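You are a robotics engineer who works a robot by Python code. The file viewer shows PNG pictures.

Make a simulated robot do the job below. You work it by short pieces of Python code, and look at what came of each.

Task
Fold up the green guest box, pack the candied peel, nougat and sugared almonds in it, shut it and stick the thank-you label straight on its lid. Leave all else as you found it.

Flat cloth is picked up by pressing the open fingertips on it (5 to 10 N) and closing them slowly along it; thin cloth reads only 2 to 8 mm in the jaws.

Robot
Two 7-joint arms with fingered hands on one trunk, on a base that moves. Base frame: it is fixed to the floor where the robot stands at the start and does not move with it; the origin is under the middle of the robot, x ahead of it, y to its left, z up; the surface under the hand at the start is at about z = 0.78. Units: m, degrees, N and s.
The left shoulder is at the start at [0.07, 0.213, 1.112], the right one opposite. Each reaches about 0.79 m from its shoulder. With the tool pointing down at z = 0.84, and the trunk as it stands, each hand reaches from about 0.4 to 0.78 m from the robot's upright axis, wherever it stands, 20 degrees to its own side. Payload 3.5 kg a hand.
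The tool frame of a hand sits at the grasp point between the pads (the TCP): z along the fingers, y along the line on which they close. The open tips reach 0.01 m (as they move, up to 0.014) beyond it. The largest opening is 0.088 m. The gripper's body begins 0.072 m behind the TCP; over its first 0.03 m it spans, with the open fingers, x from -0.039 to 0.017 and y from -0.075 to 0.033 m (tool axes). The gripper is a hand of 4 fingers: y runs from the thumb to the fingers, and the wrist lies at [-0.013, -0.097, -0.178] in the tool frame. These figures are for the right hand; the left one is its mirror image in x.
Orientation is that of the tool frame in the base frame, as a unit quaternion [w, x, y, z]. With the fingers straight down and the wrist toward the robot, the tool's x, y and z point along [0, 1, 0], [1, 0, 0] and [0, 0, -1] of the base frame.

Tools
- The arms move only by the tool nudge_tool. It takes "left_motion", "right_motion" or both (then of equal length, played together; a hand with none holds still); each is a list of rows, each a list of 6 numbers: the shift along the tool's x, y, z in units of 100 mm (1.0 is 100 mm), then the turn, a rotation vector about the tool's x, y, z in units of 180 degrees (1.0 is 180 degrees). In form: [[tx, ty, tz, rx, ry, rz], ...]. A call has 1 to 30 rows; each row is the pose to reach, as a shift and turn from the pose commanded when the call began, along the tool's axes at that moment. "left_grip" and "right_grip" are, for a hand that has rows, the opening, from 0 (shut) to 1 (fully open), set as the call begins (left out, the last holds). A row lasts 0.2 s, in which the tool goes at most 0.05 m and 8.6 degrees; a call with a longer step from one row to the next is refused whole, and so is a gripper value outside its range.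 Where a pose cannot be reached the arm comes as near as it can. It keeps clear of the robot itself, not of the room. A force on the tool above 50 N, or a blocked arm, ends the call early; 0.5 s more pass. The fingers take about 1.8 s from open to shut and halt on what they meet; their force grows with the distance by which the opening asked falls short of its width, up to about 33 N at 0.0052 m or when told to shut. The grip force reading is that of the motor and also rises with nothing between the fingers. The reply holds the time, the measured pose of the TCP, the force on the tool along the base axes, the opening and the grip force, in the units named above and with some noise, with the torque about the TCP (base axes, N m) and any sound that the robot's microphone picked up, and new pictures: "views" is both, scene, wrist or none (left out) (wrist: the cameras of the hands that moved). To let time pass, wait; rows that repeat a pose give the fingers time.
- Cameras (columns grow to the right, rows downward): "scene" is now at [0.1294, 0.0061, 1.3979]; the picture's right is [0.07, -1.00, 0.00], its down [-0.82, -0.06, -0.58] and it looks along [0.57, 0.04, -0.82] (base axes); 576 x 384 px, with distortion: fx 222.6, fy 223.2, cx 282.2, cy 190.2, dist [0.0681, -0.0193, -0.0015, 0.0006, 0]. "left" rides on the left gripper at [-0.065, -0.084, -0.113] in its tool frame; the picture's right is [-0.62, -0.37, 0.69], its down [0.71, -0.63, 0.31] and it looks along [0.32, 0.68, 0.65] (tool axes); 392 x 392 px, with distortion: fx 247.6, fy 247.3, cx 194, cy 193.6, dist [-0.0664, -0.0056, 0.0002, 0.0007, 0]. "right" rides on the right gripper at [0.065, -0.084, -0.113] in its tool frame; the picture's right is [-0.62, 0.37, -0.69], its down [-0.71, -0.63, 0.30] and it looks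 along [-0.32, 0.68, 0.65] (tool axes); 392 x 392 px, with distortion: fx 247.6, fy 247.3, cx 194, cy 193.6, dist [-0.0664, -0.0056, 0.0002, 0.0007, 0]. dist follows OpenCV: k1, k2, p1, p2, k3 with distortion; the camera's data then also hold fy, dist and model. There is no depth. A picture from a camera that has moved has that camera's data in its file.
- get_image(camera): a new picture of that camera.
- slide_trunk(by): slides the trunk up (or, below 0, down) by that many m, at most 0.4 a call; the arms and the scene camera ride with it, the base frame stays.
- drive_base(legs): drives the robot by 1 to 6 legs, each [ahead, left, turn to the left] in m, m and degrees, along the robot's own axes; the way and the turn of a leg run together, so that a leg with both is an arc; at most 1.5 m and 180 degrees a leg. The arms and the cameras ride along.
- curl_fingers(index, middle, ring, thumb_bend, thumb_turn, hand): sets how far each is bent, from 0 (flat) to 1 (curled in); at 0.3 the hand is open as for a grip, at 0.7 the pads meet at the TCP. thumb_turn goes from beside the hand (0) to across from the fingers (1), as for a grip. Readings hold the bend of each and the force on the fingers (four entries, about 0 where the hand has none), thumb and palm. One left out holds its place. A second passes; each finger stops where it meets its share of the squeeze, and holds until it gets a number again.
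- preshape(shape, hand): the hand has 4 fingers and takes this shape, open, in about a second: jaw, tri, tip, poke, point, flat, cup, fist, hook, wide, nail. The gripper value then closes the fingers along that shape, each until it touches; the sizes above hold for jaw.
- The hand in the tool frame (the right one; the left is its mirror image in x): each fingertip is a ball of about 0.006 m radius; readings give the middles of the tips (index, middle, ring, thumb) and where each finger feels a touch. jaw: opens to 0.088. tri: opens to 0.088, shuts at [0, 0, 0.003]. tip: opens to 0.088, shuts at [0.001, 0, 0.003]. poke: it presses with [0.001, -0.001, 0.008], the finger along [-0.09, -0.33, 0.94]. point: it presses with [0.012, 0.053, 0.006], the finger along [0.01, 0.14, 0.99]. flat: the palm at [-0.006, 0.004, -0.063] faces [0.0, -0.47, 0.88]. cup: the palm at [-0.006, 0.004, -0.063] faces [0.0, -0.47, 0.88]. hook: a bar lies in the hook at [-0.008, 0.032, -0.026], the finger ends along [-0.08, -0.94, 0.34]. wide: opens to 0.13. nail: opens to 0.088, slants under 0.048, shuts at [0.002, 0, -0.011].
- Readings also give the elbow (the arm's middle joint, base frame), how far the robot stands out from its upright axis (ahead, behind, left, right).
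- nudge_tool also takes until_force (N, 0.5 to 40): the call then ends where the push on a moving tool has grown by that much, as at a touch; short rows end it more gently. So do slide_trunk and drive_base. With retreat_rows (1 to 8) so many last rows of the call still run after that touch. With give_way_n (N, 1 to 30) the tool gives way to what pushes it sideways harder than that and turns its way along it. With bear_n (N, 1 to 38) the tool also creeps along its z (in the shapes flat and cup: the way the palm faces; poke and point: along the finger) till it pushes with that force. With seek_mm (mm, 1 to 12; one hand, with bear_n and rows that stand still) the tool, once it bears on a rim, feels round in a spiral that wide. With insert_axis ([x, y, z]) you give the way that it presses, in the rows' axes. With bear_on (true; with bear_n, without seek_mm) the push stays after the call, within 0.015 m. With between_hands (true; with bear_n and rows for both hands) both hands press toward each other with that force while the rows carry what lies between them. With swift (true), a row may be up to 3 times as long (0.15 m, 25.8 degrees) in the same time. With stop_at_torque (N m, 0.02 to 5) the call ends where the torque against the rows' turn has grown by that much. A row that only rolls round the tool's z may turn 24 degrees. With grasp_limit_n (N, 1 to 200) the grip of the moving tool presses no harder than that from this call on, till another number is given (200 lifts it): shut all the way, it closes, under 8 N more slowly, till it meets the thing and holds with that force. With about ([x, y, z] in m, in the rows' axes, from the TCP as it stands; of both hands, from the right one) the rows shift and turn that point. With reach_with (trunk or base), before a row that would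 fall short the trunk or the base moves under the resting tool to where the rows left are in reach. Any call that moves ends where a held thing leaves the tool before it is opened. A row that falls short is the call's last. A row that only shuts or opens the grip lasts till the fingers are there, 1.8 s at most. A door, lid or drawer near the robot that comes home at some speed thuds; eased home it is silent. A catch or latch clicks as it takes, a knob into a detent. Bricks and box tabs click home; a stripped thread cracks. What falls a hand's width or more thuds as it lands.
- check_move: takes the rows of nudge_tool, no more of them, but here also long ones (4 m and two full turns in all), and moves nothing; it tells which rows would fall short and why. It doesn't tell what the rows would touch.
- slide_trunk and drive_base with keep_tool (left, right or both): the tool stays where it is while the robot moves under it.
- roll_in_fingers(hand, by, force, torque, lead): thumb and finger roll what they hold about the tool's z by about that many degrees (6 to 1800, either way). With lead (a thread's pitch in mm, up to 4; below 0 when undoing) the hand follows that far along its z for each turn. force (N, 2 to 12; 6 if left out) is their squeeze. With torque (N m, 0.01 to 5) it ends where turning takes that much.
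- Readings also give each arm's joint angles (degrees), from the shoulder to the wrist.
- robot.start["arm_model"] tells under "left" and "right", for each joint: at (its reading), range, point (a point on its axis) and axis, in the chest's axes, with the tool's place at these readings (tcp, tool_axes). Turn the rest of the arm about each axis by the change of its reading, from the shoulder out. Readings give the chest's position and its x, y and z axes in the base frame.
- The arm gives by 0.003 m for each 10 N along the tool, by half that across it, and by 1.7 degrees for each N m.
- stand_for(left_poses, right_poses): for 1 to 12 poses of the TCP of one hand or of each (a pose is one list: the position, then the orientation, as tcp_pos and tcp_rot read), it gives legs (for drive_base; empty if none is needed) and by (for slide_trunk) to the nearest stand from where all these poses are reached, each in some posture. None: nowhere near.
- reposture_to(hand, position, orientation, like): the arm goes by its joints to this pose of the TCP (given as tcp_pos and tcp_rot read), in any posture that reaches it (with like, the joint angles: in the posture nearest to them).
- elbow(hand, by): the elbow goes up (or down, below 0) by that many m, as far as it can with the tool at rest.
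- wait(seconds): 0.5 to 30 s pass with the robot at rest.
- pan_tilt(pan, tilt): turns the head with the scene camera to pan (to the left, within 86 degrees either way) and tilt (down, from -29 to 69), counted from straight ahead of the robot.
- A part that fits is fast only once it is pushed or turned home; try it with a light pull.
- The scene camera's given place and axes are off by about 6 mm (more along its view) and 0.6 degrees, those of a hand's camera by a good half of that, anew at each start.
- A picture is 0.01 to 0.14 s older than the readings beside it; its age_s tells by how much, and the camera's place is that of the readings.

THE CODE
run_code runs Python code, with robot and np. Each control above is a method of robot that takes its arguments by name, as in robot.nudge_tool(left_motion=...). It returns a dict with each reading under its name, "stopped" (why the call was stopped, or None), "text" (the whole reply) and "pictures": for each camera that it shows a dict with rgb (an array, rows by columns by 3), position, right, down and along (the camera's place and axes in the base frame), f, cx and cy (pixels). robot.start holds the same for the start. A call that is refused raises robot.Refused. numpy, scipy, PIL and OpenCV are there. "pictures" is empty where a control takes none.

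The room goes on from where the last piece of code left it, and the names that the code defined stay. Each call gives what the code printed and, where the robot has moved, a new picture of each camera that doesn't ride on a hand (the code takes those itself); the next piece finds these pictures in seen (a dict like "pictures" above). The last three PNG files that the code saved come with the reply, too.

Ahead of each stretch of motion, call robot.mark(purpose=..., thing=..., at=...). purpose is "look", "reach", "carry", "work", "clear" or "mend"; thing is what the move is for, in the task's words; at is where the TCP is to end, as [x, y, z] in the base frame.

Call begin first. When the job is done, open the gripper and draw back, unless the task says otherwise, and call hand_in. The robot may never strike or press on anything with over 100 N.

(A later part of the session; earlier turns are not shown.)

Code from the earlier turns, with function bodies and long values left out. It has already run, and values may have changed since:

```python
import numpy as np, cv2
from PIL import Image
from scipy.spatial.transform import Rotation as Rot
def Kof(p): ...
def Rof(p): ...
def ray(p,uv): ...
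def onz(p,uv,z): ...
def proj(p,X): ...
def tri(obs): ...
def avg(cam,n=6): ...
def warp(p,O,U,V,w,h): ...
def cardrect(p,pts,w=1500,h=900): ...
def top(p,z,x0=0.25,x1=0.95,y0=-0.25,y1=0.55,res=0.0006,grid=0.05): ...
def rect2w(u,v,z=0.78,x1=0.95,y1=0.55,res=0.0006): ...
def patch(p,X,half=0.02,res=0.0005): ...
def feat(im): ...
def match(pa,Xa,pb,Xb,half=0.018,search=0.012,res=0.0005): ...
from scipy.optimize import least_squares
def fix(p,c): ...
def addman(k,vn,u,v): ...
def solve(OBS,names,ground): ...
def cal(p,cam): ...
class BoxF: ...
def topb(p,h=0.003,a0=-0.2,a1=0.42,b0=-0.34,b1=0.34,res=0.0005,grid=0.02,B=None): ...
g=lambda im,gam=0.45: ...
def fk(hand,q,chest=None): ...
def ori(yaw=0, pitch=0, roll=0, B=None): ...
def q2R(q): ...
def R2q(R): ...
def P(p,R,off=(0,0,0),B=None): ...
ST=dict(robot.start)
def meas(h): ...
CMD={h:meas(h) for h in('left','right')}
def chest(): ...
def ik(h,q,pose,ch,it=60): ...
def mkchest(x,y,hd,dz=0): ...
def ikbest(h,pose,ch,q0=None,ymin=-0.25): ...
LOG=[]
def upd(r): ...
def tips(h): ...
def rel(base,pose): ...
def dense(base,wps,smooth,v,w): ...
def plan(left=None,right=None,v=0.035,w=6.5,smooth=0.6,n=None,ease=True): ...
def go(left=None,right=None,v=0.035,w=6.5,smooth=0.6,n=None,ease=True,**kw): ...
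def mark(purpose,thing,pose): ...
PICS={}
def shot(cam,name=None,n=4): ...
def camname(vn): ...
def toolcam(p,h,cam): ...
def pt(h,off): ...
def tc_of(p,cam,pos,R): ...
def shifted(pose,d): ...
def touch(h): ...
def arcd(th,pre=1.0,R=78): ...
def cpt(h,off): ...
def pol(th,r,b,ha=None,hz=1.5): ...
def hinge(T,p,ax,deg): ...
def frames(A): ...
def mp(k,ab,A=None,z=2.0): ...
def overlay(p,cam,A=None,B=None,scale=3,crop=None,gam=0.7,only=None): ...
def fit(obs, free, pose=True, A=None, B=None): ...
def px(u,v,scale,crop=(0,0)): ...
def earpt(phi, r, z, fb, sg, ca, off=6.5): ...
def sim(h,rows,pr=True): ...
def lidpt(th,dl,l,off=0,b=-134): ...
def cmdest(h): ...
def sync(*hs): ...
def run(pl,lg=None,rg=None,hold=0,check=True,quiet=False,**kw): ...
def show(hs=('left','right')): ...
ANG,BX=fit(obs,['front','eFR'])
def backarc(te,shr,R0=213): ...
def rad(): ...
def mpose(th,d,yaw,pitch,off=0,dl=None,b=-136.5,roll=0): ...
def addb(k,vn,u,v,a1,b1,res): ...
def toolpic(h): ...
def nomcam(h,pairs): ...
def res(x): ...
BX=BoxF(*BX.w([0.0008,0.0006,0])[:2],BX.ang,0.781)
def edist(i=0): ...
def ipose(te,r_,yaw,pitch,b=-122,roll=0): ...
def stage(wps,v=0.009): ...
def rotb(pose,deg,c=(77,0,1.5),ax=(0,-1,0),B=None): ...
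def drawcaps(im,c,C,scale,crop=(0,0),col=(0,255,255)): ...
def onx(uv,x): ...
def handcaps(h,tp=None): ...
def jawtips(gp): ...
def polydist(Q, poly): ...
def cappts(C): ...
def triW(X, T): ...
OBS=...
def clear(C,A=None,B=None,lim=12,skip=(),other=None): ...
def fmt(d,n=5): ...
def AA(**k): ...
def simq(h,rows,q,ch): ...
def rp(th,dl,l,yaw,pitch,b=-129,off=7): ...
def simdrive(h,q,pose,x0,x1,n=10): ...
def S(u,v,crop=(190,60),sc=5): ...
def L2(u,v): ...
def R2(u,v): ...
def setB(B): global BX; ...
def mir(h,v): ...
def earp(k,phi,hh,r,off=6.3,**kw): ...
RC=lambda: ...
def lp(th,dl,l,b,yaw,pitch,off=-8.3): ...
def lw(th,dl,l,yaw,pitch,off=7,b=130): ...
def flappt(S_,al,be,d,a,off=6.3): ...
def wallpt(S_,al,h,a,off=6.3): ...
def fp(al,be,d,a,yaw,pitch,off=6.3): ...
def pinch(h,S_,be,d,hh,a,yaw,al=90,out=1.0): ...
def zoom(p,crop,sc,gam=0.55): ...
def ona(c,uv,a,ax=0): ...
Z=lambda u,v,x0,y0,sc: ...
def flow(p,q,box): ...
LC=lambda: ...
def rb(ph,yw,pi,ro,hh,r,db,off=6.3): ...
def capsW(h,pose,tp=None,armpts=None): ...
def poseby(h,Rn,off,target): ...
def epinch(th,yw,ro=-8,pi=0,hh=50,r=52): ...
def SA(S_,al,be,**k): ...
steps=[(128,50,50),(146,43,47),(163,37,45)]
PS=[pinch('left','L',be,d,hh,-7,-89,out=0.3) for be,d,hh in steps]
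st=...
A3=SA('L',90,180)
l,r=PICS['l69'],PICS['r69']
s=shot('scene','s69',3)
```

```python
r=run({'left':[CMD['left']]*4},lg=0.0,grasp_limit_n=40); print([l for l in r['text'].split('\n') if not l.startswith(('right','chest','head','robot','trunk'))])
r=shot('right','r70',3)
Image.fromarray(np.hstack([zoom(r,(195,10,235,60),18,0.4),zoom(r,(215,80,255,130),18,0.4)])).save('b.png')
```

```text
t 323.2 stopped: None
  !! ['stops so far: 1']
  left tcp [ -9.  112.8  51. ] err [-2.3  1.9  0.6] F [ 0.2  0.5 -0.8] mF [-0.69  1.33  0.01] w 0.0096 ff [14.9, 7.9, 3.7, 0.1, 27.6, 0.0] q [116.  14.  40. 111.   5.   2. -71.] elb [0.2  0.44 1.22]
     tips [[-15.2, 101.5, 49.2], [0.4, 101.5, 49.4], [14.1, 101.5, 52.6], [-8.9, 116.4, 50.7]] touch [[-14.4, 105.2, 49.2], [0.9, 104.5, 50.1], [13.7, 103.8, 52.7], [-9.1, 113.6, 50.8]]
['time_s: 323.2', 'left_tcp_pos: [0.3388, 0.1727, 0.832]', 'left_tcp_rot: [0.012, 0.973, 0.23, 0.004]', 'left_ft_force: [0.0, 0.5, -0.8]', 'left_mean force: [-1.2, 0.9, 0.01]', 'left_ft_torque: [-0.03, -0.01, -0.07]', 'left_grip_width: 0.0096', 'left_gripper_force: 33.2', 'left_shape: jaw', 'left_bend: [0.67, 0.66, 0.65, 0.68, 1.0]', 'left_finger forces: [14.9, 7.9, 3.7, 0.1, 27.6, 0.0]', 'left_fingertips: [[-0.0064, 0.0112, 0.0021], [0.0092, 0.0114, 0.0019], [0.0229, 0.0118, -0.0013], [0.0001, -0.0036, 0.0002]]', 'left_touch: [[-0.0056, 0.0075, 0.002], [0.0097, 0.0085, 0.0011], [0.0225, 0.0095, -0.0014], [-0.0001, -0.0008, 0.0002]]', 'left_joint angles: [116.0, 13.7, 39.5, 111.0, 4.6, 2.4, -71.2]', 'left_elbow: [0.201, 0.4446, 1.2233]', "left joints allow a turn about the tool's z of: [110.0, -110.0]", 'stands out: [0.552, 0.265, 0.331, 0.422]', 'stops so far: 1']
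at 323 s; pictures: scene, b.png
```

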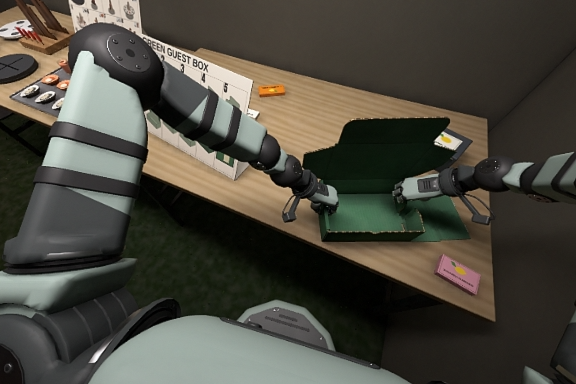

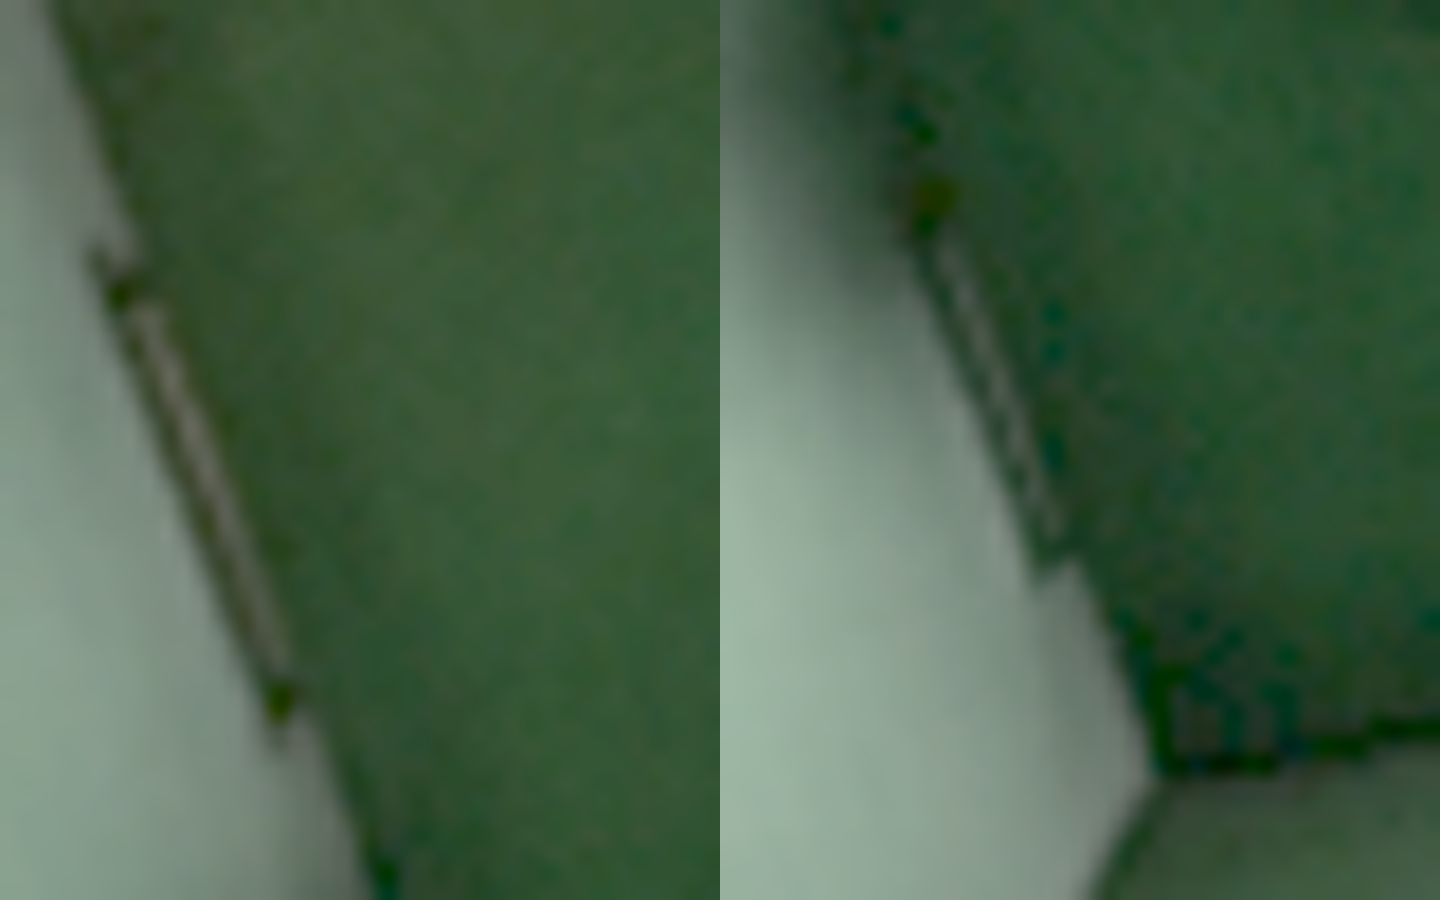

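```python
def fit(obs,free,pose=True,A=None,B=None):
    A=dict(A or ANG); B=B or BX; cs={id(o[0]):cal(o[0],o[1]) for o in obs}
    def unpack(x):
        A2=dict(A); A2.update({k:x[i] for i,k in enumerate(free)})
        B2=BoxF(*(B.w([x[-3]/1000,x[-2]/1000,0])[:2]),B.ang+x[-1],B.o[2]) if pose else B
        return A2,B2
    def res(x):
        A2,B2=unpack(x)
        return np.concatenate([proj(cs[id(p)],B2.w(mp(k,ab[:2],A2,z=ab[2] if len(ab)>2 else 2.0)/1000))[0]-np.array(uv) for p,cam,k,ab,uv in obs]+[(x-x0)*0.003])
    x0=np.array([A[k] for k in free]+([0,0,0] if pose else []),float)
    s=least_squares(res,x0); A2,B2=unpack(s.x)
    print('fit',{k:round(float(A2[k]),1) for k in free},'dpose',s.x[-3:].round(1) if pose else '','res',np.abs(s.fun[:2*len(obs)]).reshape(-1,2).max(1).round(1))
    return A2,B2
ANG.update(sideL=90,s1L=90,s2L=90,eFL=90,eBL=90)
l,s,r=PICS['l69'],PICS['s69'],PICS['r69']
obs=[(l,'left','sideL',(-77.5,120,0),Z(730,610,215,105,7)),(l,'left','sideL',(-77.5,198,0),Z(290,198,215,105,7)),(l,'left','sideL',(77.5,198,0),Z(975-840,380,70,260,7)),(l,'left','sideL',(77.5,120,0),Z(1575-840,400,70,260,7)),
(l,'left','front',(-155,-117.5,0),L2(303,73)),
(s,'scene','s2R',(-70.5,-281),Z(1228,549,295,160,7)),(s,'scene','sideR',(-77.5,-198),Z(1012,572,295,160,7)),(s,'scene','front',(-155,-117.5),Z(908,497,295,160,7)),(s,'scene','front',(-77,117.5,0),Z(185,574,295,160,7)),
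(r,'right','sideR',(77.5,-198),L2(971-784,753)),(r,'right','base',(77,-119),R2(1090,547)),(r,'right','eFR',(-136,-189),R2(1079,435))]
A2,B2=fit(obs,['front','sideL','eFR']); setB(B2); ANG.update(front=A2['front'],eFR=A2['eFR']); print(BX.o,BX.ang); show()
def widetips(gp):
    sp=min(139,12+130*gp); z=3-max(0,sp-90)**1.5*0.043
    return np.array([[5,sp/2,z],[-9.3,sp/2+.7,z+.6],[-22.7,sp/2+.7,z-2.3],[0,-sp/2,z]])
def moveB(pose,B0,B1): 
    Rr=B1.R@B0.R.T; return (B1.o+Rr@(pose[0]-B0.o),Rr@pose[1])
BN=BoxF(0.445,0.168,22,0.781); sync()
LN=moveB(CMD['left'],BX,BN); o=sim('left',plan(left=[LN])['left']); print(fmt(clear(capsW('left',LN,None,o[-1][2]),B=BN,lim=45,skip=('sideL','s1L','s2L','eFL','eBL','table','base')),8))
for k,ab in(('s2R',(70.5,-285)),('s2R',(-70.5,-285)),('wingL',(274,179)),('wingL',(222,179))):
    X=BN.w(mp(k,ab)/1000); print(k,X.round(3),{n:round(float(triW(X,p)[0])) for n,p in OBS.items() if triW(X,p)[0]<110 and n!='table'})
```

```text
fit {'front': 88.2, 'sideL': 91.9, 'eFR': 83.6} dpose [ 1.9 -8.4 -0.4] res [2.7 1.2 2.7 3.2 1.3 0.1 0.8 0.3 1.4 1.4 3.  0.5]
[0.40093474 0.06802772 0.781     ] 25.149046231856776
t 323.2 stopped: None
  !! ['stops so far: 1']
  left tcp [-11.8 121.2  51. ] err [-2.3  1.8  0.6] F [ 0.2  0.5 -0.8] mF [-0.7   1.32  0.01] w 0.0096 ff [14.9, 7.9, 3.7, 0.1, 27.6, 0.0] q [116.  14.  40. 111.   5.   2. -71.] elb [0.2  0.44 1.22]
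     tips [[-17.9, 109.7, 49.2], [-2.3, 109.9, 49.4], [11.4, 110.0, 52.6], [-11.8, 124.8, 50.7]] touch [[-17.2, 113.5, 49.2], [-1.8, 112.9, 50.1], [11.0, 112.3, 52.7], [-11.9, 121.9, 50.8]]
  right tcp [  25.4 -108.    53.8] err [ 0.5 -0.1  0. ] F [ 1.7 -0.5  1. ] mF [ 0.78 -0.96  0.6 ] w 0.0008 ff [7.6, 1.7, 1.0, 0.0, 11.0, 0.1] q [ 122.   18.  -12.   89.  -44.  -28. -107.] elb [ 0.28 -0.12  1.24]
     tips [[20.5, -104.4, 50.3], [34.6, -105.6, 54.8], [46.9, -106.2, 61.2], [24.9, -115.6, 51.8]] touch [[20.7, -107.8, 50.1], [33.4, -109.7, 53.1], [45.9, -111.3, 61.1], [26.2, -112.4, 52.2]]
left sim: maxerr 0.0000 minmargin 35 elbow y range 0.452 0.492 end q [115.  23.  32.  98.  -0. -17. -84.]
wingL/wrist:36 wingL/ring_:36 wingL/fore1:39
s2R [[ 0.617 -0.07   0.783]] {'label': 77, 'standtop': 96, 'standF': 64, 'standL': 95}
s2R [[ 0.486 -0.123  0.783]] {}
wingL [[0.441 0.359 0.979]] {'card': 90, 'cardb': 104}
wingL [[0.445 0.361 0.927]] {'card': 92, 'cardb': 106}
at 323 s; pictures: none, as the robot has not moved
```

```python
OBS['pink']=[(0.338+dx*np.cos(np.radians(-12))-dy*np.sin(np.radians(-12)),-0.183+dx*np.sin(np.radians(-12))+dy*np.cos(np.radians(-12)),0.803) for dx,dy in((-.03,-.043),(.03,-.043),(.03,.043),(-.03,.043))]
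B_old=BX; BN=BoxF(0.44,0.188,20,0.781); LN=moveB(CMD['left'],B_old,BN)
o=sim('left',plan(left=[LN])['left']); ql=o[-1][0]; print(fmt(clear(capsW('left',LN,None,o[-1][2]),B=BN,lim=45,skip=('sideL','s1L','s2L','eFL','eBL','table','base')),8))
setB(BN)
LT=rotb(LN,9,c=(0,121,0),ax=(-1,0,0)); q,e=ik('left',ql,LT,chest()); print('tilt',q.round(),(BX.b(LT[0])*1000).round(1),fmt(clear(capsW('left',LT,None,fk('left',q,chest())[2]),B=BN,lim=45,skip=('sideL','s1L','s2L','eFL','eBL','table','base')),5))
LCN=capsW('left',LN,None,o[-1][2])
def fr(al,be,d,a,yaw,pitch,gp,off=6.3,ro=0): return P(flappt('R',al,be,d,a,off),ori(yaw,pitch,ro),widetips(gp)[0])
U0=P([-95,-258,26],ori(12,26),widetips(0.2)[0]); U1=P([-48,-258,26],ori(12,26),widetips(0.2)[0])
RR=[(12,6,56,-48,14,26,0.2,8),(24,12,58,-48,18,26,0.2,7),(38,16,60,-46,26,26,0.2,6.3),(54,16,61,-40,38,27,0.2,6.3),(68,16,62,-30,52,28,0.3,6.3),(80,17,62,-18,66,29,0.4,6.3),(90,19,62,-10,78,30,0.5,6.3),(91,42,62,-6,84,30,0.53,6.3),(91,66,61,-6,87,29,0.53,6.3),(91,90,59,-6,88,28,0.53,6.3)]
qr=ST['right_joint angles']; c0=CMD['right']
rows=plan(right=[shifted(c0,[0,0,50]),P([-60,-230,130],ori(45,10)),shifted(U0,[-10,0,50]),U0,U1])['right']; o=sim('right',rows); q=o[-1][0]
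print(min(oo[2][3:6,1].min() for oo in o).round(3))
for nm,x,A,gp in [('U0',U0,AA(),0.2),('U1',U1,AA(),0.2)]+[(p[:2],fr(*p),SA('R',p[0],p[1]),p[6]) for p in RR]:
    q,e=ik('right',q,x,chest()); pts=fk('right',q,chest())[2]
    print(nm,q.round(),round(e,4),pts[3:6,1].round(2),fmt(clear(capsW('right',x,widetips(gp),pts),A,lim=14,other=LCN),5))
setB(B_old)
```

```text
left sim: maxerr 0.0000 minmargin 35 elbow y range 0.454 0.502 end q [116.  25.  30.  97.  -1. -21. -87.]
wingL/wrist:36 wingL/ring_:36 wingL/fore1:39
tilt [112.  32.  30.  97.  -8. -22. -92.] [-11.8 129.1  50.3] wingL/ring_:45 card/wrist:57 card/fore1:58
right sim: maxerr 0.0001 minmargin 23 elbow y range -0.296 -0.125 end q [114.  53.  -0. 107. -43.  17. -83.]
-0.296
U0 [119.  58.  -8. 114. -48.  16. -92.] 0.0 [-0.3  -0.25 -0.2 ] wall/elbow:-40 wall/upper:-36 wall/fore:-30 table/th3:3 table/th2:11
U1 [114.  53.   0. 107. -43.  17. -83.] 0.0 [-0.27 -0.23 -0.18] wall/elbow:-18 wall/upper:-14 wall/fore:-8 table/th3:3 s2R/th3:6
(12, 6) [115.  53.  -1. 106. -43.  14. -83.] 0.0003 [-0.28 -0.24 -0.19] wall/elbow:-18 wall/upper:-14 wall/fore:-8 s2R/mid2:-8 s2R/idx3:-6
(24, 12) [125.  52.  -5. 109. -40.   9. -82.] 0.0 [-0.28 -0.24 -0.19] wall/elbow:-20 wall/upper:-16 wall/fore:-10 s2R/idx3:-6 s2R/idx2:-5
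(38, 16) [132.  50.  -8. 110. -38.   1. -81.] 0.0 [-0.27 -0.23 -0.19] wall/elbow:-12 wall/upper:-8 s2R/idx2:-6 s2R/idx3:-6 wall/fore:-2
(54, 16) [133.  46.  -5. 106. -40. -11. -80.] 0.0 [-0.26 -0.23 -0.18] s2R/idx2:-7 s2R/idx3:-6 wall/elbow:0 s2R/mid2:4 wall/upper:4
(68, 16) [127.  44.   1.  96. -44. -25. -78.] 0.0002 [-0.24 -0.22 -0.17] s2R/idx2:-3 s2R/idx3:-2 s2R/mid2:6 s2R/mid3:7 s2R/idx1:10
(80, 17) [117.  40.  11.  82. -49. -40. -74.] 0.0 [-0.22 -0.2  -0.15] s2R/idx3:0 s2R/idx2:2 s2R/mid3:5 s2R/mid2:7 s2R/ring3:12
(90, 19) [104.  37.  25.  65. -54. -55. -69.] 0.0 [-0.2  -0.17 -0.12] s2R/idx3:0 s2R/mid3:2 s2R/idx2:7 s2R/ring3:7 s2R/mid2:9
(91, 42) [ 97.  33.  33.  57. -54. -61. -68.] 0.0002 [-0.17 -0.14 -0.09] s2R/idx3:0 s2R/mid3:0 s2R/ring3:4 s2R/idx2:11 s2R/mid2:12
(91, 66) [ 93.  30.  35.  54. -54. -63. -69.] 0.0 [-0.16 -0.12 -0.07] s2R/mid3:-0 s2R/idx3:0 s2R/ring3:3 sideR/th3:6 s1R/th3:6
(91, 90) [ 89.  28.  36.  50. -53. -64. -71.] 0.0 [-0.15 -0.11 -0.06] eFR/th3:-2 eFR/th2:-2 sideR/th3:-1 s2R/mid3:-0 s2R/idx3:0
at 323 s; pictures: none, as the robot has not moved
```

```python
def after_leg(leg):
    cp,cR=chest(); hd=np.degrees(np.arctan2(cR[1,0],cR[0,0])); a,l_,t=leg; tt=np.radians(t)
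    R2d=lambda d:np.array([[np.cos(np.radians(d)),-np.sin(np.radians(d))],[np.sin(np.radians(d)),np.cos(np.radians(d))]])
    newp=cp[:2]+R2d(hd+t/2)@np.array([a,l_]); bo=newp+R2d(t)@(BX.o[:2]-cp[:2])
    return mkchest(*newp,hd+t,cp[2]-1.112),BoxF(*bo,BX.ang+t,0.781)
for leg,pit in(([0.045,0.118,0],26),([0.045,0.118,0],20)):
    ch,BN=after_leg(leg); print(leg,ch[0].round(3),BN.o.round(3),BN.ang)
    LN=moveB(CMD['left'],B_old,BN); c0=moveB(CMD['right'],B_old,BN); cs=CMD['right']; setB(BN); CMD['right']=c0
    LT=rotb(LN,9,c=(0,121,0),ax=(-1,0,0)); q,e=ik('left',ST['left_joint angles'],LT,ch); print('tilt',q.round(),fmt(clear(capsW('left',LT,None,fk('left',q,ch)[2]),lim=60,skip=('sideL','s1L','s2L','eFL','eBL','table','base','wingL','lid','back')),5))
    LCN=capsW('left',LN,None,fk('left',ST['left_joint angles'],ch)[2])
    U0=P([-95,-258,26],ori(12,pit),widetips(0.2)[0]); U1=P([-48,-258,26],ori(12,pit),widetips(0.2)[0])
    rows=plan(right=[shifted(c0,[0,0,50]),P([-60,-220,130],ori(45,6)),shifted(U0,[-10,0,50]),U0,U1])['right']; o=simq('right',rows,ST['right_joint angles'],ch); q=o[-1][0]
    print(min(oo[2][3:6,1].min() for oo in o).round(3))
    for nm,x,A,gp in [('U0',U0,AA(),0.2),('U1',U1,AA(),0.2)]+[(p[:2],fr(*p),SA('R',p[0],p[1]),p[6]) for p in RR]:
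        q,e=ik('right',q,x,ch); pts=fk('right',q,ch)[2]
        print(nm,q.round(),round(e,4),pts[3:6,1].round(2),fmt(clear(capsW('right',x,widetips(gp),pts),A,lim=20,other=LCN,skip=('s2R',)),5))
    setB(B_old); CMD['right']=cs
```

```text
[0.045, 0.118, 0] [-0.061  0.249  1.116] [0.424 0.192 0.781] 25.149046231856776
tilt [112.  21.  37. 114.  -5.   5. -80.] front/idx1:50 front/idx2:52 front/idx3:54 front/palm:58 front/thenar:58
right maxerr 0.0002 margin 20 elbow y -0.219 -0.001 end q [125.  75.  -3.  94. -32. -14. -91.]
-0.235
U0 [142.  75. -27.  98. -40. -15. -92.] 0.0 [-0.22 -0.23 -0.21] table/th3:3 table/th2:11 table/mid3:20 table/idx3:20 wall/elbow:34
U1 [126.  77.  -0.  94. -28. -15. -93.] 0.0 [-0.22 -0.21 -0.19] table/th3:3 table/th2:11 table/mid3:20 table/idx3:20
(12, 6) [125.  77.   1.  92. -28. -18. -93.] 0.0002 [-0.22 -0.21 -0.19] table/th3:5 table/th2:13
(24, 12) [144.  75. -14.  96. -26. -21. -92.] 0.0 [-0.22 -0.21 -0.19] 
(38, 16) [149.  70. -18.  97. -27. -28. -91.] 0.0002 [-0.21 -0.21 -0.19] 
(54, 16) [145.  67. -10.  94. -27. -39. -91.] 0.0 [-0.2  -0.2  -0.18] 
(68, 16) [133.  64.   4.  87. -29. -52. -90.] 0.0002 [-0.19 -0.19 -0.16] 
(80, 17) [117.  60.  21.  77. -34. -65. -88.] 0.0 [-0.17 -0.17 -0.14] 
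(90, 19) [102.  54.  37.  66. -36. -78. -87.] 0.0 [-0.14 -0.14 -0.11] 
(91, 42) [ 98.  50.  40.  63. -36. -81. -88.] 0.0 [-0.12 -0.11 -0.07] 
(91, 66) [ 96.  46.  39.  63. -37. -80. -90.] 0.0 [-0.11 -0.09 -0.05] sideR/th3:6 s1R/th3:6 eFR/th3:10 s1R/th2:11 sideR/th2:12
(91, 90) [ 93.  44.  38.  61. -37. -79. -92.] 0.0 [-0.1  -0.08 -0.04] eFR/th3:-2 eFR/th2:-2 sideR/th3:-1 sideR/th2:1 s1R/th2:4
[0.045, 0.118, 0] [-0.061  0.249  1.116] [0.424 0.192 0.781] 25.149046231856776
tilt [112.  21.  37. 114.  -5.   5. -80.] front/idx1:50 front/idx2:52 front/idx3:54 front/palm:58 front/thenar:58
right maxerr 0.0003 margin 20 elbow y -0.202 -0.001 end q [129.  65. -12.  95. -34. -10. -84.]
-0.227
U0 [140.  67. -28. 100. -39. -11. -88.] 0.0003 [-0.21 -0.22 -0.2 ] table/th3:7 table/th2:16 table/mid3:20 table/idx3:20
U1 [130.  67. -11.  95. -32. -11. -85.] 0.0 [-0.2  -0.2  -0.18] table/th3:7 table/th2:16 table/mid3:20 table/idx3:20
(12, 6) [123.  71.  -5.  91. -37. -15. -88.] 0.0001 [-0.21 -0.22 -0.19] table/th3:5 table/th2:13
(24, 12) [137.  69. -16.  95. -36. -19. -87.] 0.0 [-0.21 -0.22 -0.19] 
(38, 16) [144.  64. -20.  96. -37. -26. -85.] 0.0002 [-0.2  -0.21 -0.19] 
(54, 16) [141.  62. -15.  93. -39. -37. -85.] 0.0 [-0.19 -0.21 -0.18] 
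(68, 16) [131.  60.  -2.  86. -41. -50. -84.] 0.0001 [-0.18 -0.19 -0.16] 
(80, 17) [116.  57.  17.  74. -45. -64. -81.] 0.0 [-0.16 -0.17 -0.14] 
(90, 19) [101.  53.  36.  63. -45. -78. -80.] 0.0001 [-0.14 -0.14 -0.11] 
(91, 42) [ 96.  49.  40.  61. -44. -81. -81.] 0.0 [-0.12 -0.11 -0.07] 
(91, 66) [ 95.  46.  38.  60. -45. -80. -83.] 0.0 [-0.11 -0.09 -0.05] sideR/th3:6 s1R/th3:6 eFR/th3:10 s1R/th2:11 sideR/th2:12
(91, 90) [ 92.  43.  37.  58. -45. -79. -85.] 0.0 [-0.1  -0.08 -0.04] eFR/th3:-2 eFR/th2:-2 sideR/th3:-1 sideR/th2:1 s1R/th2:4
at 323 s; pictures: none, as the robot has not moved
```

```python
ch,BN=after_leg([0.045,0.118,0]); LN=moveB(CMD['left'],B_old,BN)
mark('carry','green guest box (slide it away from the wall)',LN)
pL=meas('left')
r=robot.drive_base(legs=[[0.045,0.118,0]]); upd(r); sync()
pL2=meas('left'); dR=pL2[1]@pL[1].T; dyaw=np.degrees(np.arctan2(dR[1,0],dR[0,0])); o2=pL2[0]+Rot.from_euler('z',dyaw,degrees=True).as_matrix()@(B_old.o-pL[0])
setB(BoxF(o2[0],o2[1],B_old.ang+dyaw,0.781)); print(BX.o,BX.ang,ST['robot x, y, heading']); show()
s=shot('scene','s71',2); Image.fromarray(overlay(s,'scene',scale=5,crop=(240,90,540,300))).save('a.png')
```

```text
[0.4247312  0.19152562 0.781     ] 25.14710992952171 [-0.0671, 0.2479, 10.4]
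t 324.9 stopped: None
  !! ['stops so far: 1']
  left tcp [-11.8 121.2  50.6] err [0. 0. 0.] F [0.  0.1 0.5] mF None w 0.0091 ff [14.9, 8.3, 3.9, 0.0, 27.9, 0.0] q [116.  14.  39. 111.   5.   2. -71.] elb [0.23 0.57 1.23]
     tips [[-17.9, 109.7, 48.8], [-0.5, 109.4, 48.9], [11.5, 109.6, 51.2], [-12.0, 125.1, 49.5]] touch [[-17.7, 112.8, 48.6], [-0.9, 112.9, 48.2], [11.5, 112.4, 51.5], [-11.6, 121.8, 49.2]]
  right tcp [  27.  -108.1   54.3] err [ 0.1 -0.2  0.3] F [ 0.8 -1.5  1.3] mF None w 0.0008 ff [8.5, 1.2, 1.0, 0.1, 11.4, 0.0] q [ 122.   18.  -12.   89.  -44.  -28. -107.] elb [ 0.3  -0.    1.24]
     tips [[21.5, -104.7, 50.3], [38.0, -106.2, 55.1], [48.4, -106.3, 61.7], [26.3, -116.2, 52.7]] touch [[19.6, -108.0, 49.8], [35.7, -110.8, 56.0], [47.3, -112.3, 61.6], [27.3, -113.0, 52.8]]
at 325 s; pictures: scene, a.png
```

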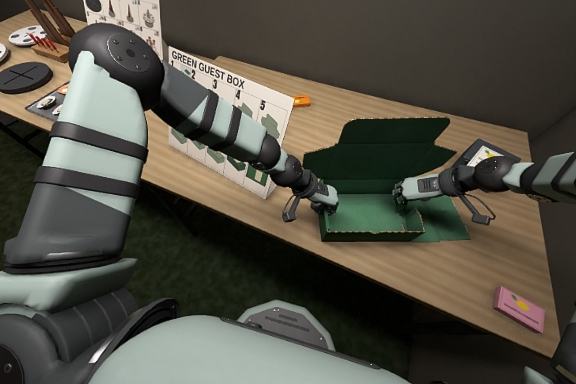

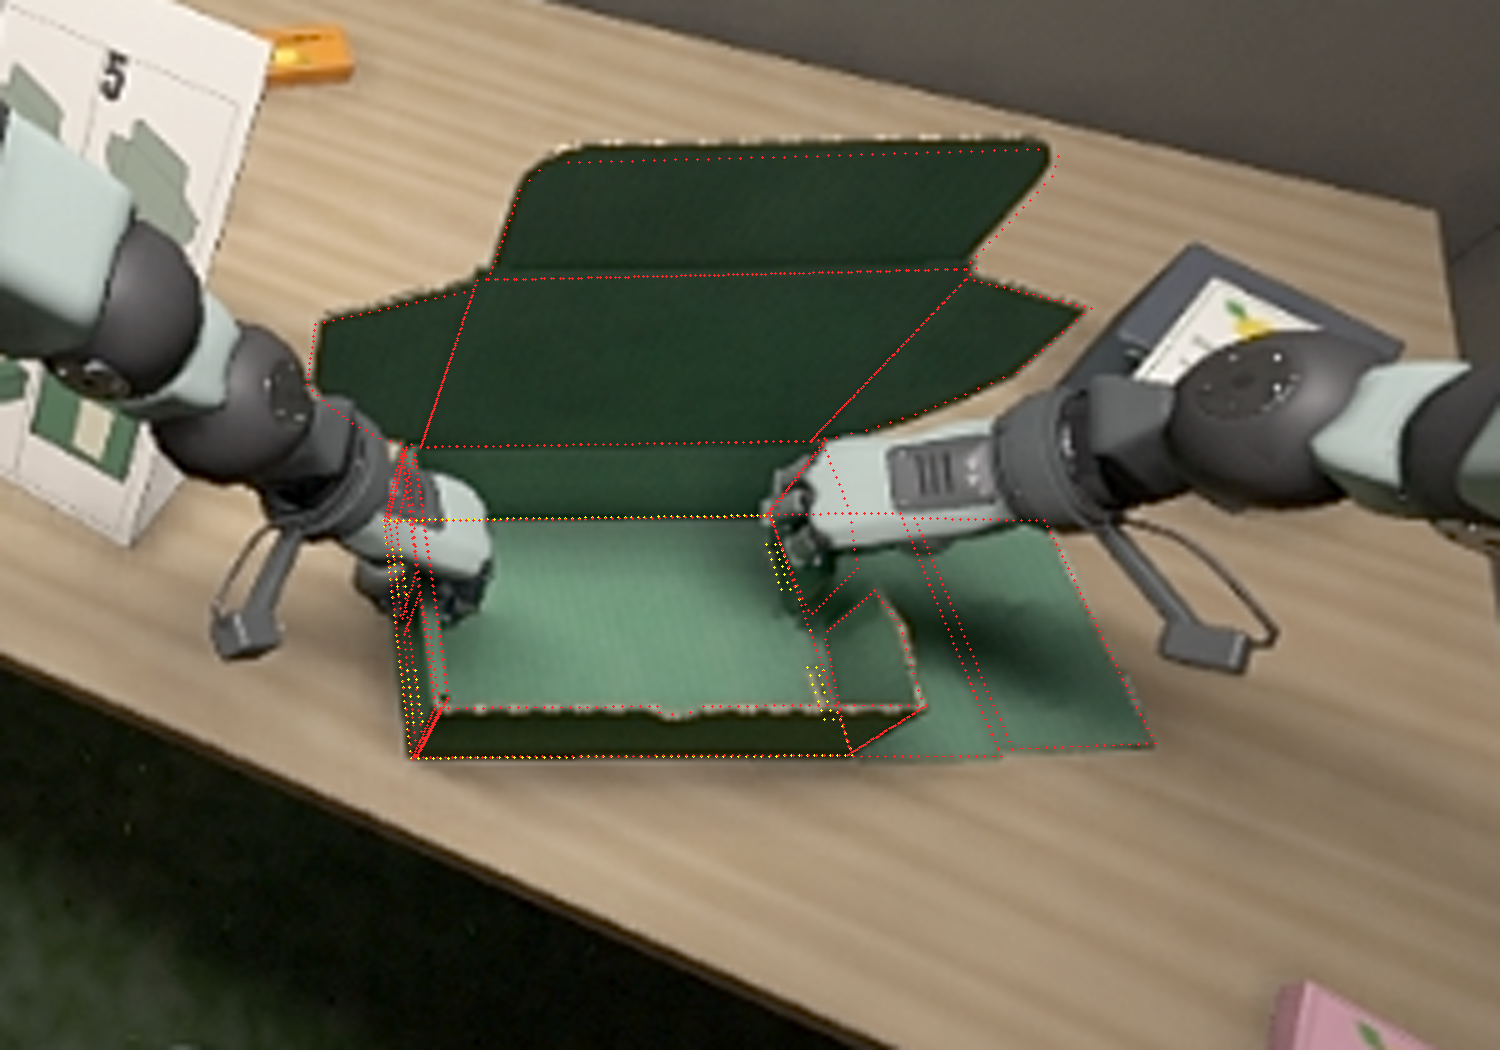

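```python
W25=widetips(0.22)
push=None
for a in np.arange(60,110,1.0):
    x=P([a,-88,158],ori(42,8),W25[0]); d=clear(capsW('right',x,W25),AA(back=87,lid=-11),lim=5)
    if d and min(d.values())<=0: push=x; print(a,fmt(d)); break
U0=P([-100,-258,27],ori(12,22),W25[0]); U1=P([-46,-258,27],ori(12,22),W25[0])
w1=[shifted(CMD['right'],[-3,-2,48]),shifted(P([a-34,-92,150],ori(58,5),W25[0]),[0,0,0]),push]
w2=[P([30,-150,150],ori(32,10),W25[0]),P([-70,-245,105],ori(16,18),W25[0]),shifted(U0,[-4,0,25]),U0]
pl=plan(right=w1,v=0.028,smooth=0.5); c0=CMD['right']; CMD['right']=push; pl2=plan(right=w2,v=0.036,smooth=0.5); CMD['right']=c0
o=sim('right',pl['right']+pl2['right']); print(min(oo[2][3:6,1].min() for oo in o).round(3)); n1=len(pl['right'])
print([fmt(clear(capsW('right',x,W25,oo[2]),AA(eBR=92) if i<n1-3 else AA(back=87,lid=-7,eBR=92),lim=12,other=LC()),2) for i,(x,oo) in enumerate(zip(pl['right']+pl2['right'],o))])
```

```text
71.0 lid/ring1:-0 lid/ring2:1 wingR/ring1:1 wingR/ring2:2 lid/ring3:2
right sim: maxerr 0.0003 minmargin 20 elbow y range -0.211 -0.001 end q [141.  69. -30. 100. -42. -12. -89.]
-0.23
['eBR/th3:6 eBR/th2:7', '', '', 'lid/ring1:11', 'lid/ring1:5 lid/palm:7', 'lid/ring1:-0 lid/palm:0', 'lid/palm:-5 lid/ring1:-5', 'lid/palm:-12 wingR/palm:-12', 'lid/ring1:8 lid/ring2:10', 'lid/ring1:-2 lid/ring2:-0', 'lid/ring1:-8 lid/ring2:-6', 'wingR/ring1:3 wingR/ring2:5', '', '', '', '', '', '', '', '', 'table/th3:6']
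at 325 s; pictures: none, as the robot has not moved
```

```python
mark('clear','green guest box, right back ear (let go)',w1[0])
run({'right':[CMD['right']]},rg=0.22,quiet=True)
mark('work','green guest box, lid (tip it back a little)',push)
r=run(pl,hold=1)
mark('reach','green guest box, right side flap',U1)
r=run(pl2)
s=shot('scene','s72',2); r=shot('right','r72',1); l=shot('left','l72',1); A3=AA(back=87,lid=-5,eBR=90)
Image.fromarray(overlay(s,'scene',A3,scale=5,crop=(260,80,560,290))).save('a.png'); Image.fromarray(np.hstack([overlay(l,'left',A3,scale=2),overlay(r,'right',A3,scale=2)])).save('b.png')
```

```text
t 329.1 stopped: None
  !! ['stops so far: 1']
  right tcp [  57.6 -106.3  160.1] err [-1.5 -0.8  2. ] F [-0.   0.1 -0.2] mF None w 0.0269 ff [0.0, 0.1, 0.1, 0.1, 0.0, 0.0] q [136.  26.  -4.  93. -33. -26. -62.] elb [ 0.27 -0.04  1.29]
     tips [[69.3, -88.5, 159.9], [79.6, -100.1, 160.2], [87.7, -109.7, 163.2], [42.8, -119.8, 154.6]] touch None
t 331.8 stopped: None
  !! ['stops so far: 1']
  right tcp [-119.7 -268.2   23. ] err [-1.3 -1.1  0.8] F [ 0.1 -0.7  0.2] mF None w 0.0269 ff [0.0, 0.0, 0.0, 0.0, 0.0, 0.1] q [141.  68. -32. 100. -44. -12. -88.] elb [ 0.17 -0.21  1.18]
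     tips [[-101.3, -258.7, 27.7], [-98.1, -273.9, 28.1], [-96.6, -286.5, 30.8], [-137.4, -272.1, 12.9]] touch None
at 332 s; pictures: scene, a.png, b.png
```

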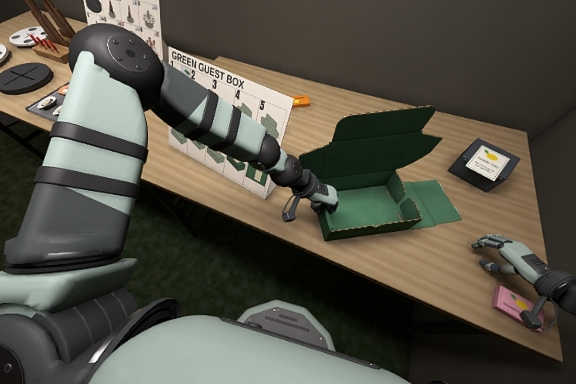

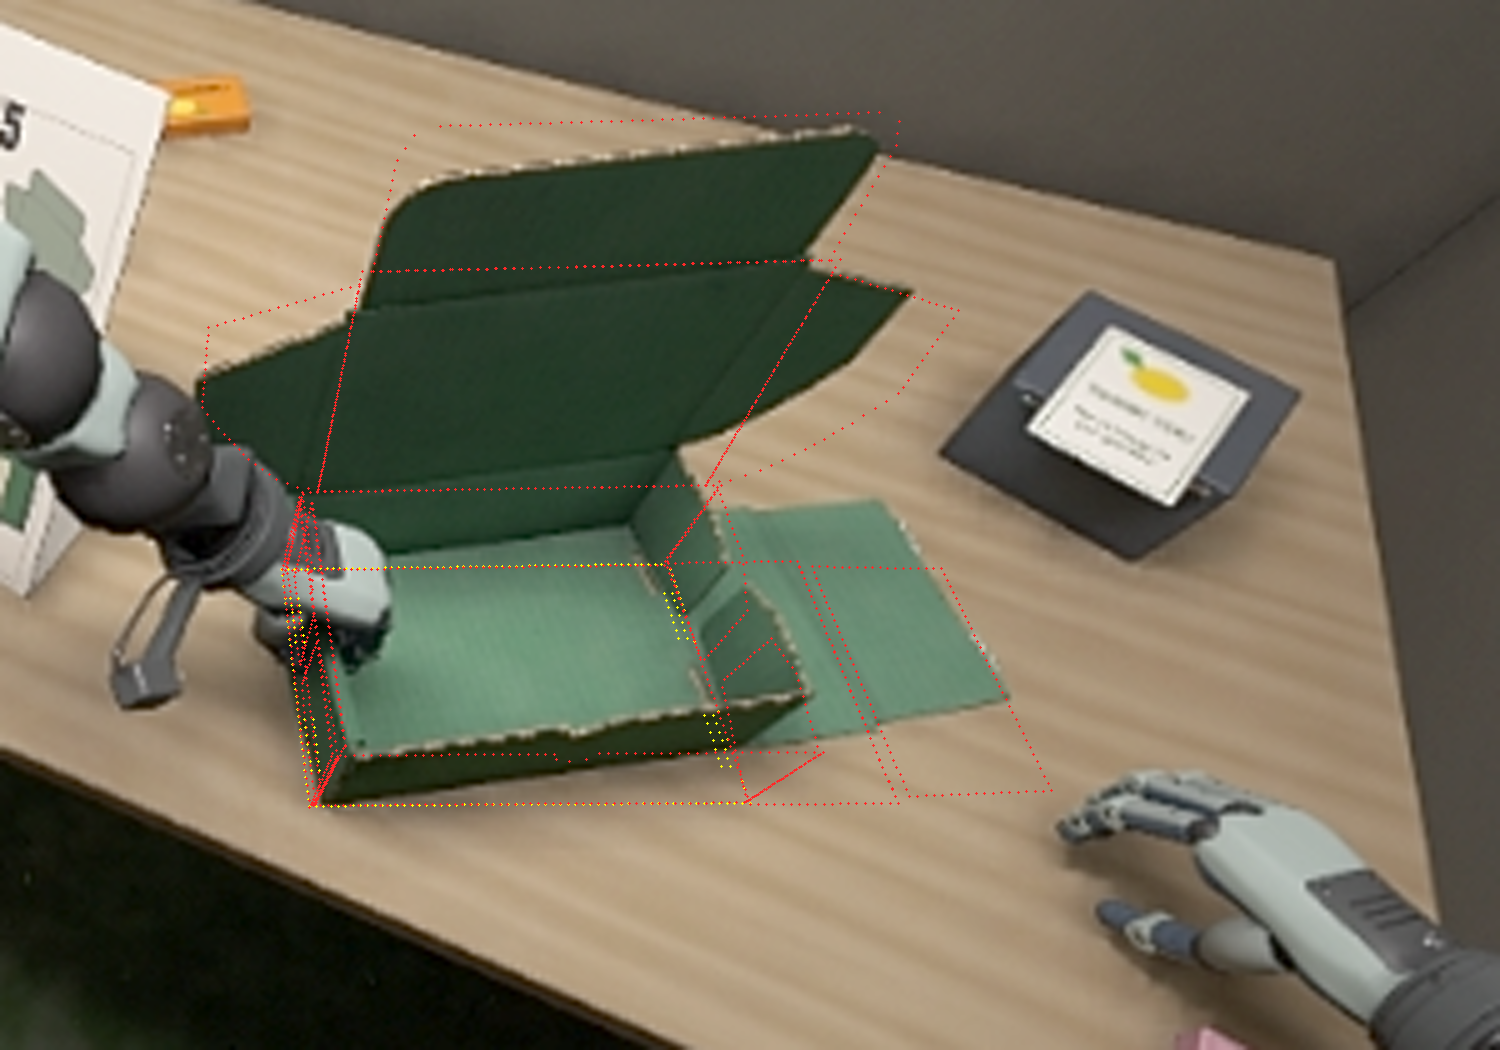

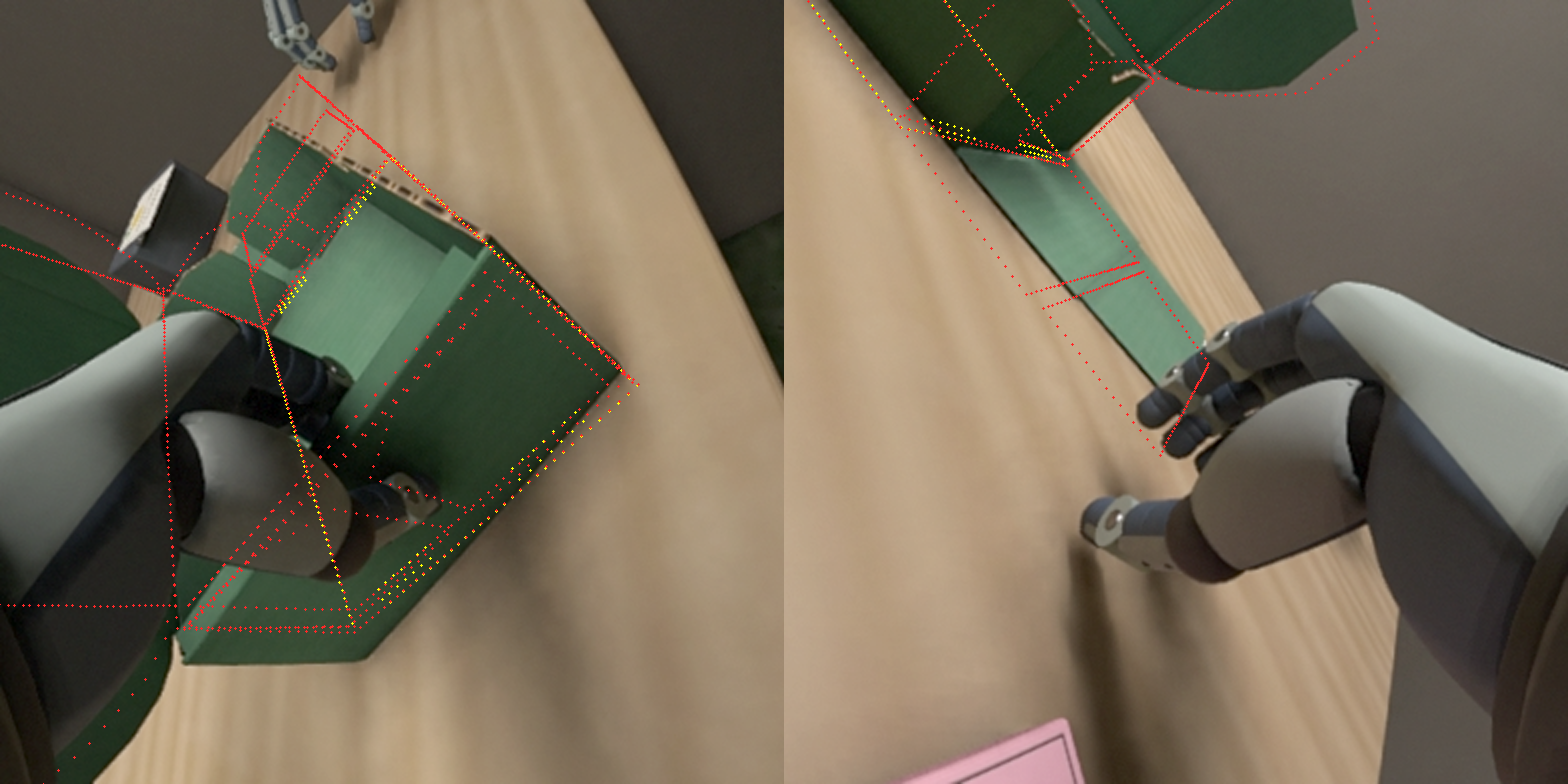

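```python
s,l,r=PICS['s72'],PICS['l72'],PICS['r72']; CR=(260,80)
obs=[(s,'scene','s2R',(-70.5,-281),S(1010,697,CR)),(s,'scene','s2R',(70.5,-281),S(882,500,CR)),(s,'scene','sideR',(-77.5,-198),S(873,730,CR)),(s,'scene','front',(-155,-117.5),S(805,695,CR)),(s,'scene','front',(-77,117.5,0),S(325,802,CR)),
(s,'scene','wingR',(274,-179),S(914,291,CR)),(s,'scene','wingL',(274,179),S(197,382,CR)),(s,'scene','lid',(305,109),S(348,313,CR)),(s,'scene','lid',(305,-109),S(812,260,CR)),(s,'scene','back',(156,-117.5),S(677,447,CR)),
(l,'left','sideL',(-77.5,120,0),L2(622,371)),(l,'left','sideL',(-77.5,198,0),L2(491,248)),(l,'left','sideL',(77.5,198,0),L2(184,662)),(l,'left','sideL',(77.5,120,0),L2(364,660)),(l,'left','front',(-155,-117.5,0),L2(271,120)),(l,'left','eBR',(136,-189),L2(223,250)),
(r,'right','wingR',(274,-179),R2(1357,30)),(r,'right','wingR',(222,-179),R2(1287,85)),(r,'right','sideR',(-77.5,-120),R2(958,150))]
B0=BoxF(*BX.w([0.017,0.002,0])[:2],BX.ang+8,0.781)
A2,B2=fit(obs,['front','back','lid','eBR','wingR'],A=AA(back=88,lid=2,eBR=90),B=B0); setB(B2); ANG.update(A2); print(BX.o,BX.ang); show()
for k,ab in(('s2R',(70.5,-285)),('s2R',(-70.5,-285)),('wingL',(274,179)),('wingL',(222,179))):
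    X=BX.w(mp(k,ab)/1000); print(k,X.round(3),{n:round(float(triW(X,p)[0])) for n,p in OBS.items() if triW(X,p)[0]<110 and n!='table'})
print(mp('wingR',[(167,-134),(183,-151),(202,-166),(222,-179),(274,-179)]).round(1))
Image.fromarray(overlay(s,'scene',scale=5,crop=(260,80,560,290))).save('a.png'); Image.fromarray(np.hstack([overlay(l,'left',scale=2),overlay(r,'right',scale=2)])).save('b.png')
```

```text
fit {'front': 88.9, 'back': 90.0, 'lid': 1.8, 'eBR': 87.1, 'wingR': -5.2} dpose [-1.9 -0.  -0.3] res [1.2 0.6 1.4 1.9 1.3 2.5 1.  0.6 0.5 1.4 1.2 3.6 2.5 0.8 2.1 0.2 2.4 2.6
 2.2]
[0.43773858 0.19951614 0.781     ] 32.80194231810994
t 331.8 stopped: None
  !! ['stops so far: 1']
  left tcp [-11.7 122.4  50.7] err [-0.9  0.5  0.1] F [-0.1  1.   0.3] mF None w 0.0089 ff [16.9, 6.8, 3.1, 0.1, 27.1, 0.0] q [116.  14.  39. 111.   5.   2. -71.] elb [0.23 0.57 1.22]
     tips [[-16.6, 111.2, 49.3], [-3.6, 111.1, 49.1], [10.0, 111.7, 52.7], [-12.0, 127.0, 49.9]] touch [[-17.3, 115.4, 48.8], [-3.1, 114.8, 49.5], [9.5, 115.5, 51.4], [-11.5, 123.2, 49.9]]
  right tcp [-169.6 -249.5   23. ] err [-1.4 -0.9  0.8] F [ 0.  -0.7  0.2] mF None w 0.0269 ff [0.0, 0.0, 0.0, 0.0, 0.0, 0.1] q [141.  68. -32. 100. -44. -12. -88.] elb [ 0.17 -0.21  1.18]
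     tips [[-150.1, -242.6, 27.7], [-149.0, -258.1, 28.1], [-149.2, -270.7, 30.8], [-187.7, -251.1, 12.9]] touch None
s2R [[ 0.651 -0.002  0.783]] {'label': 78, 'standtop': 91, 'standF': 56, 'standL': 57}
s2R [[ 0.533 -0.078  0.783]] {}
wingL [[0.402 0.389 0.979]] {'card': 80}
wingL [[0.403 0.39  0.927]] {'card': 70}
[[  78.4 -133.9   91.5]
 [  79.5 -150.9  107.6]
 [  80.2 -165.8  126.6]
 [  80.8 -178.8  146.6]
 [  79.2 -178.8  198.6]]
at 332 s; pictures: a.png, b.png
```

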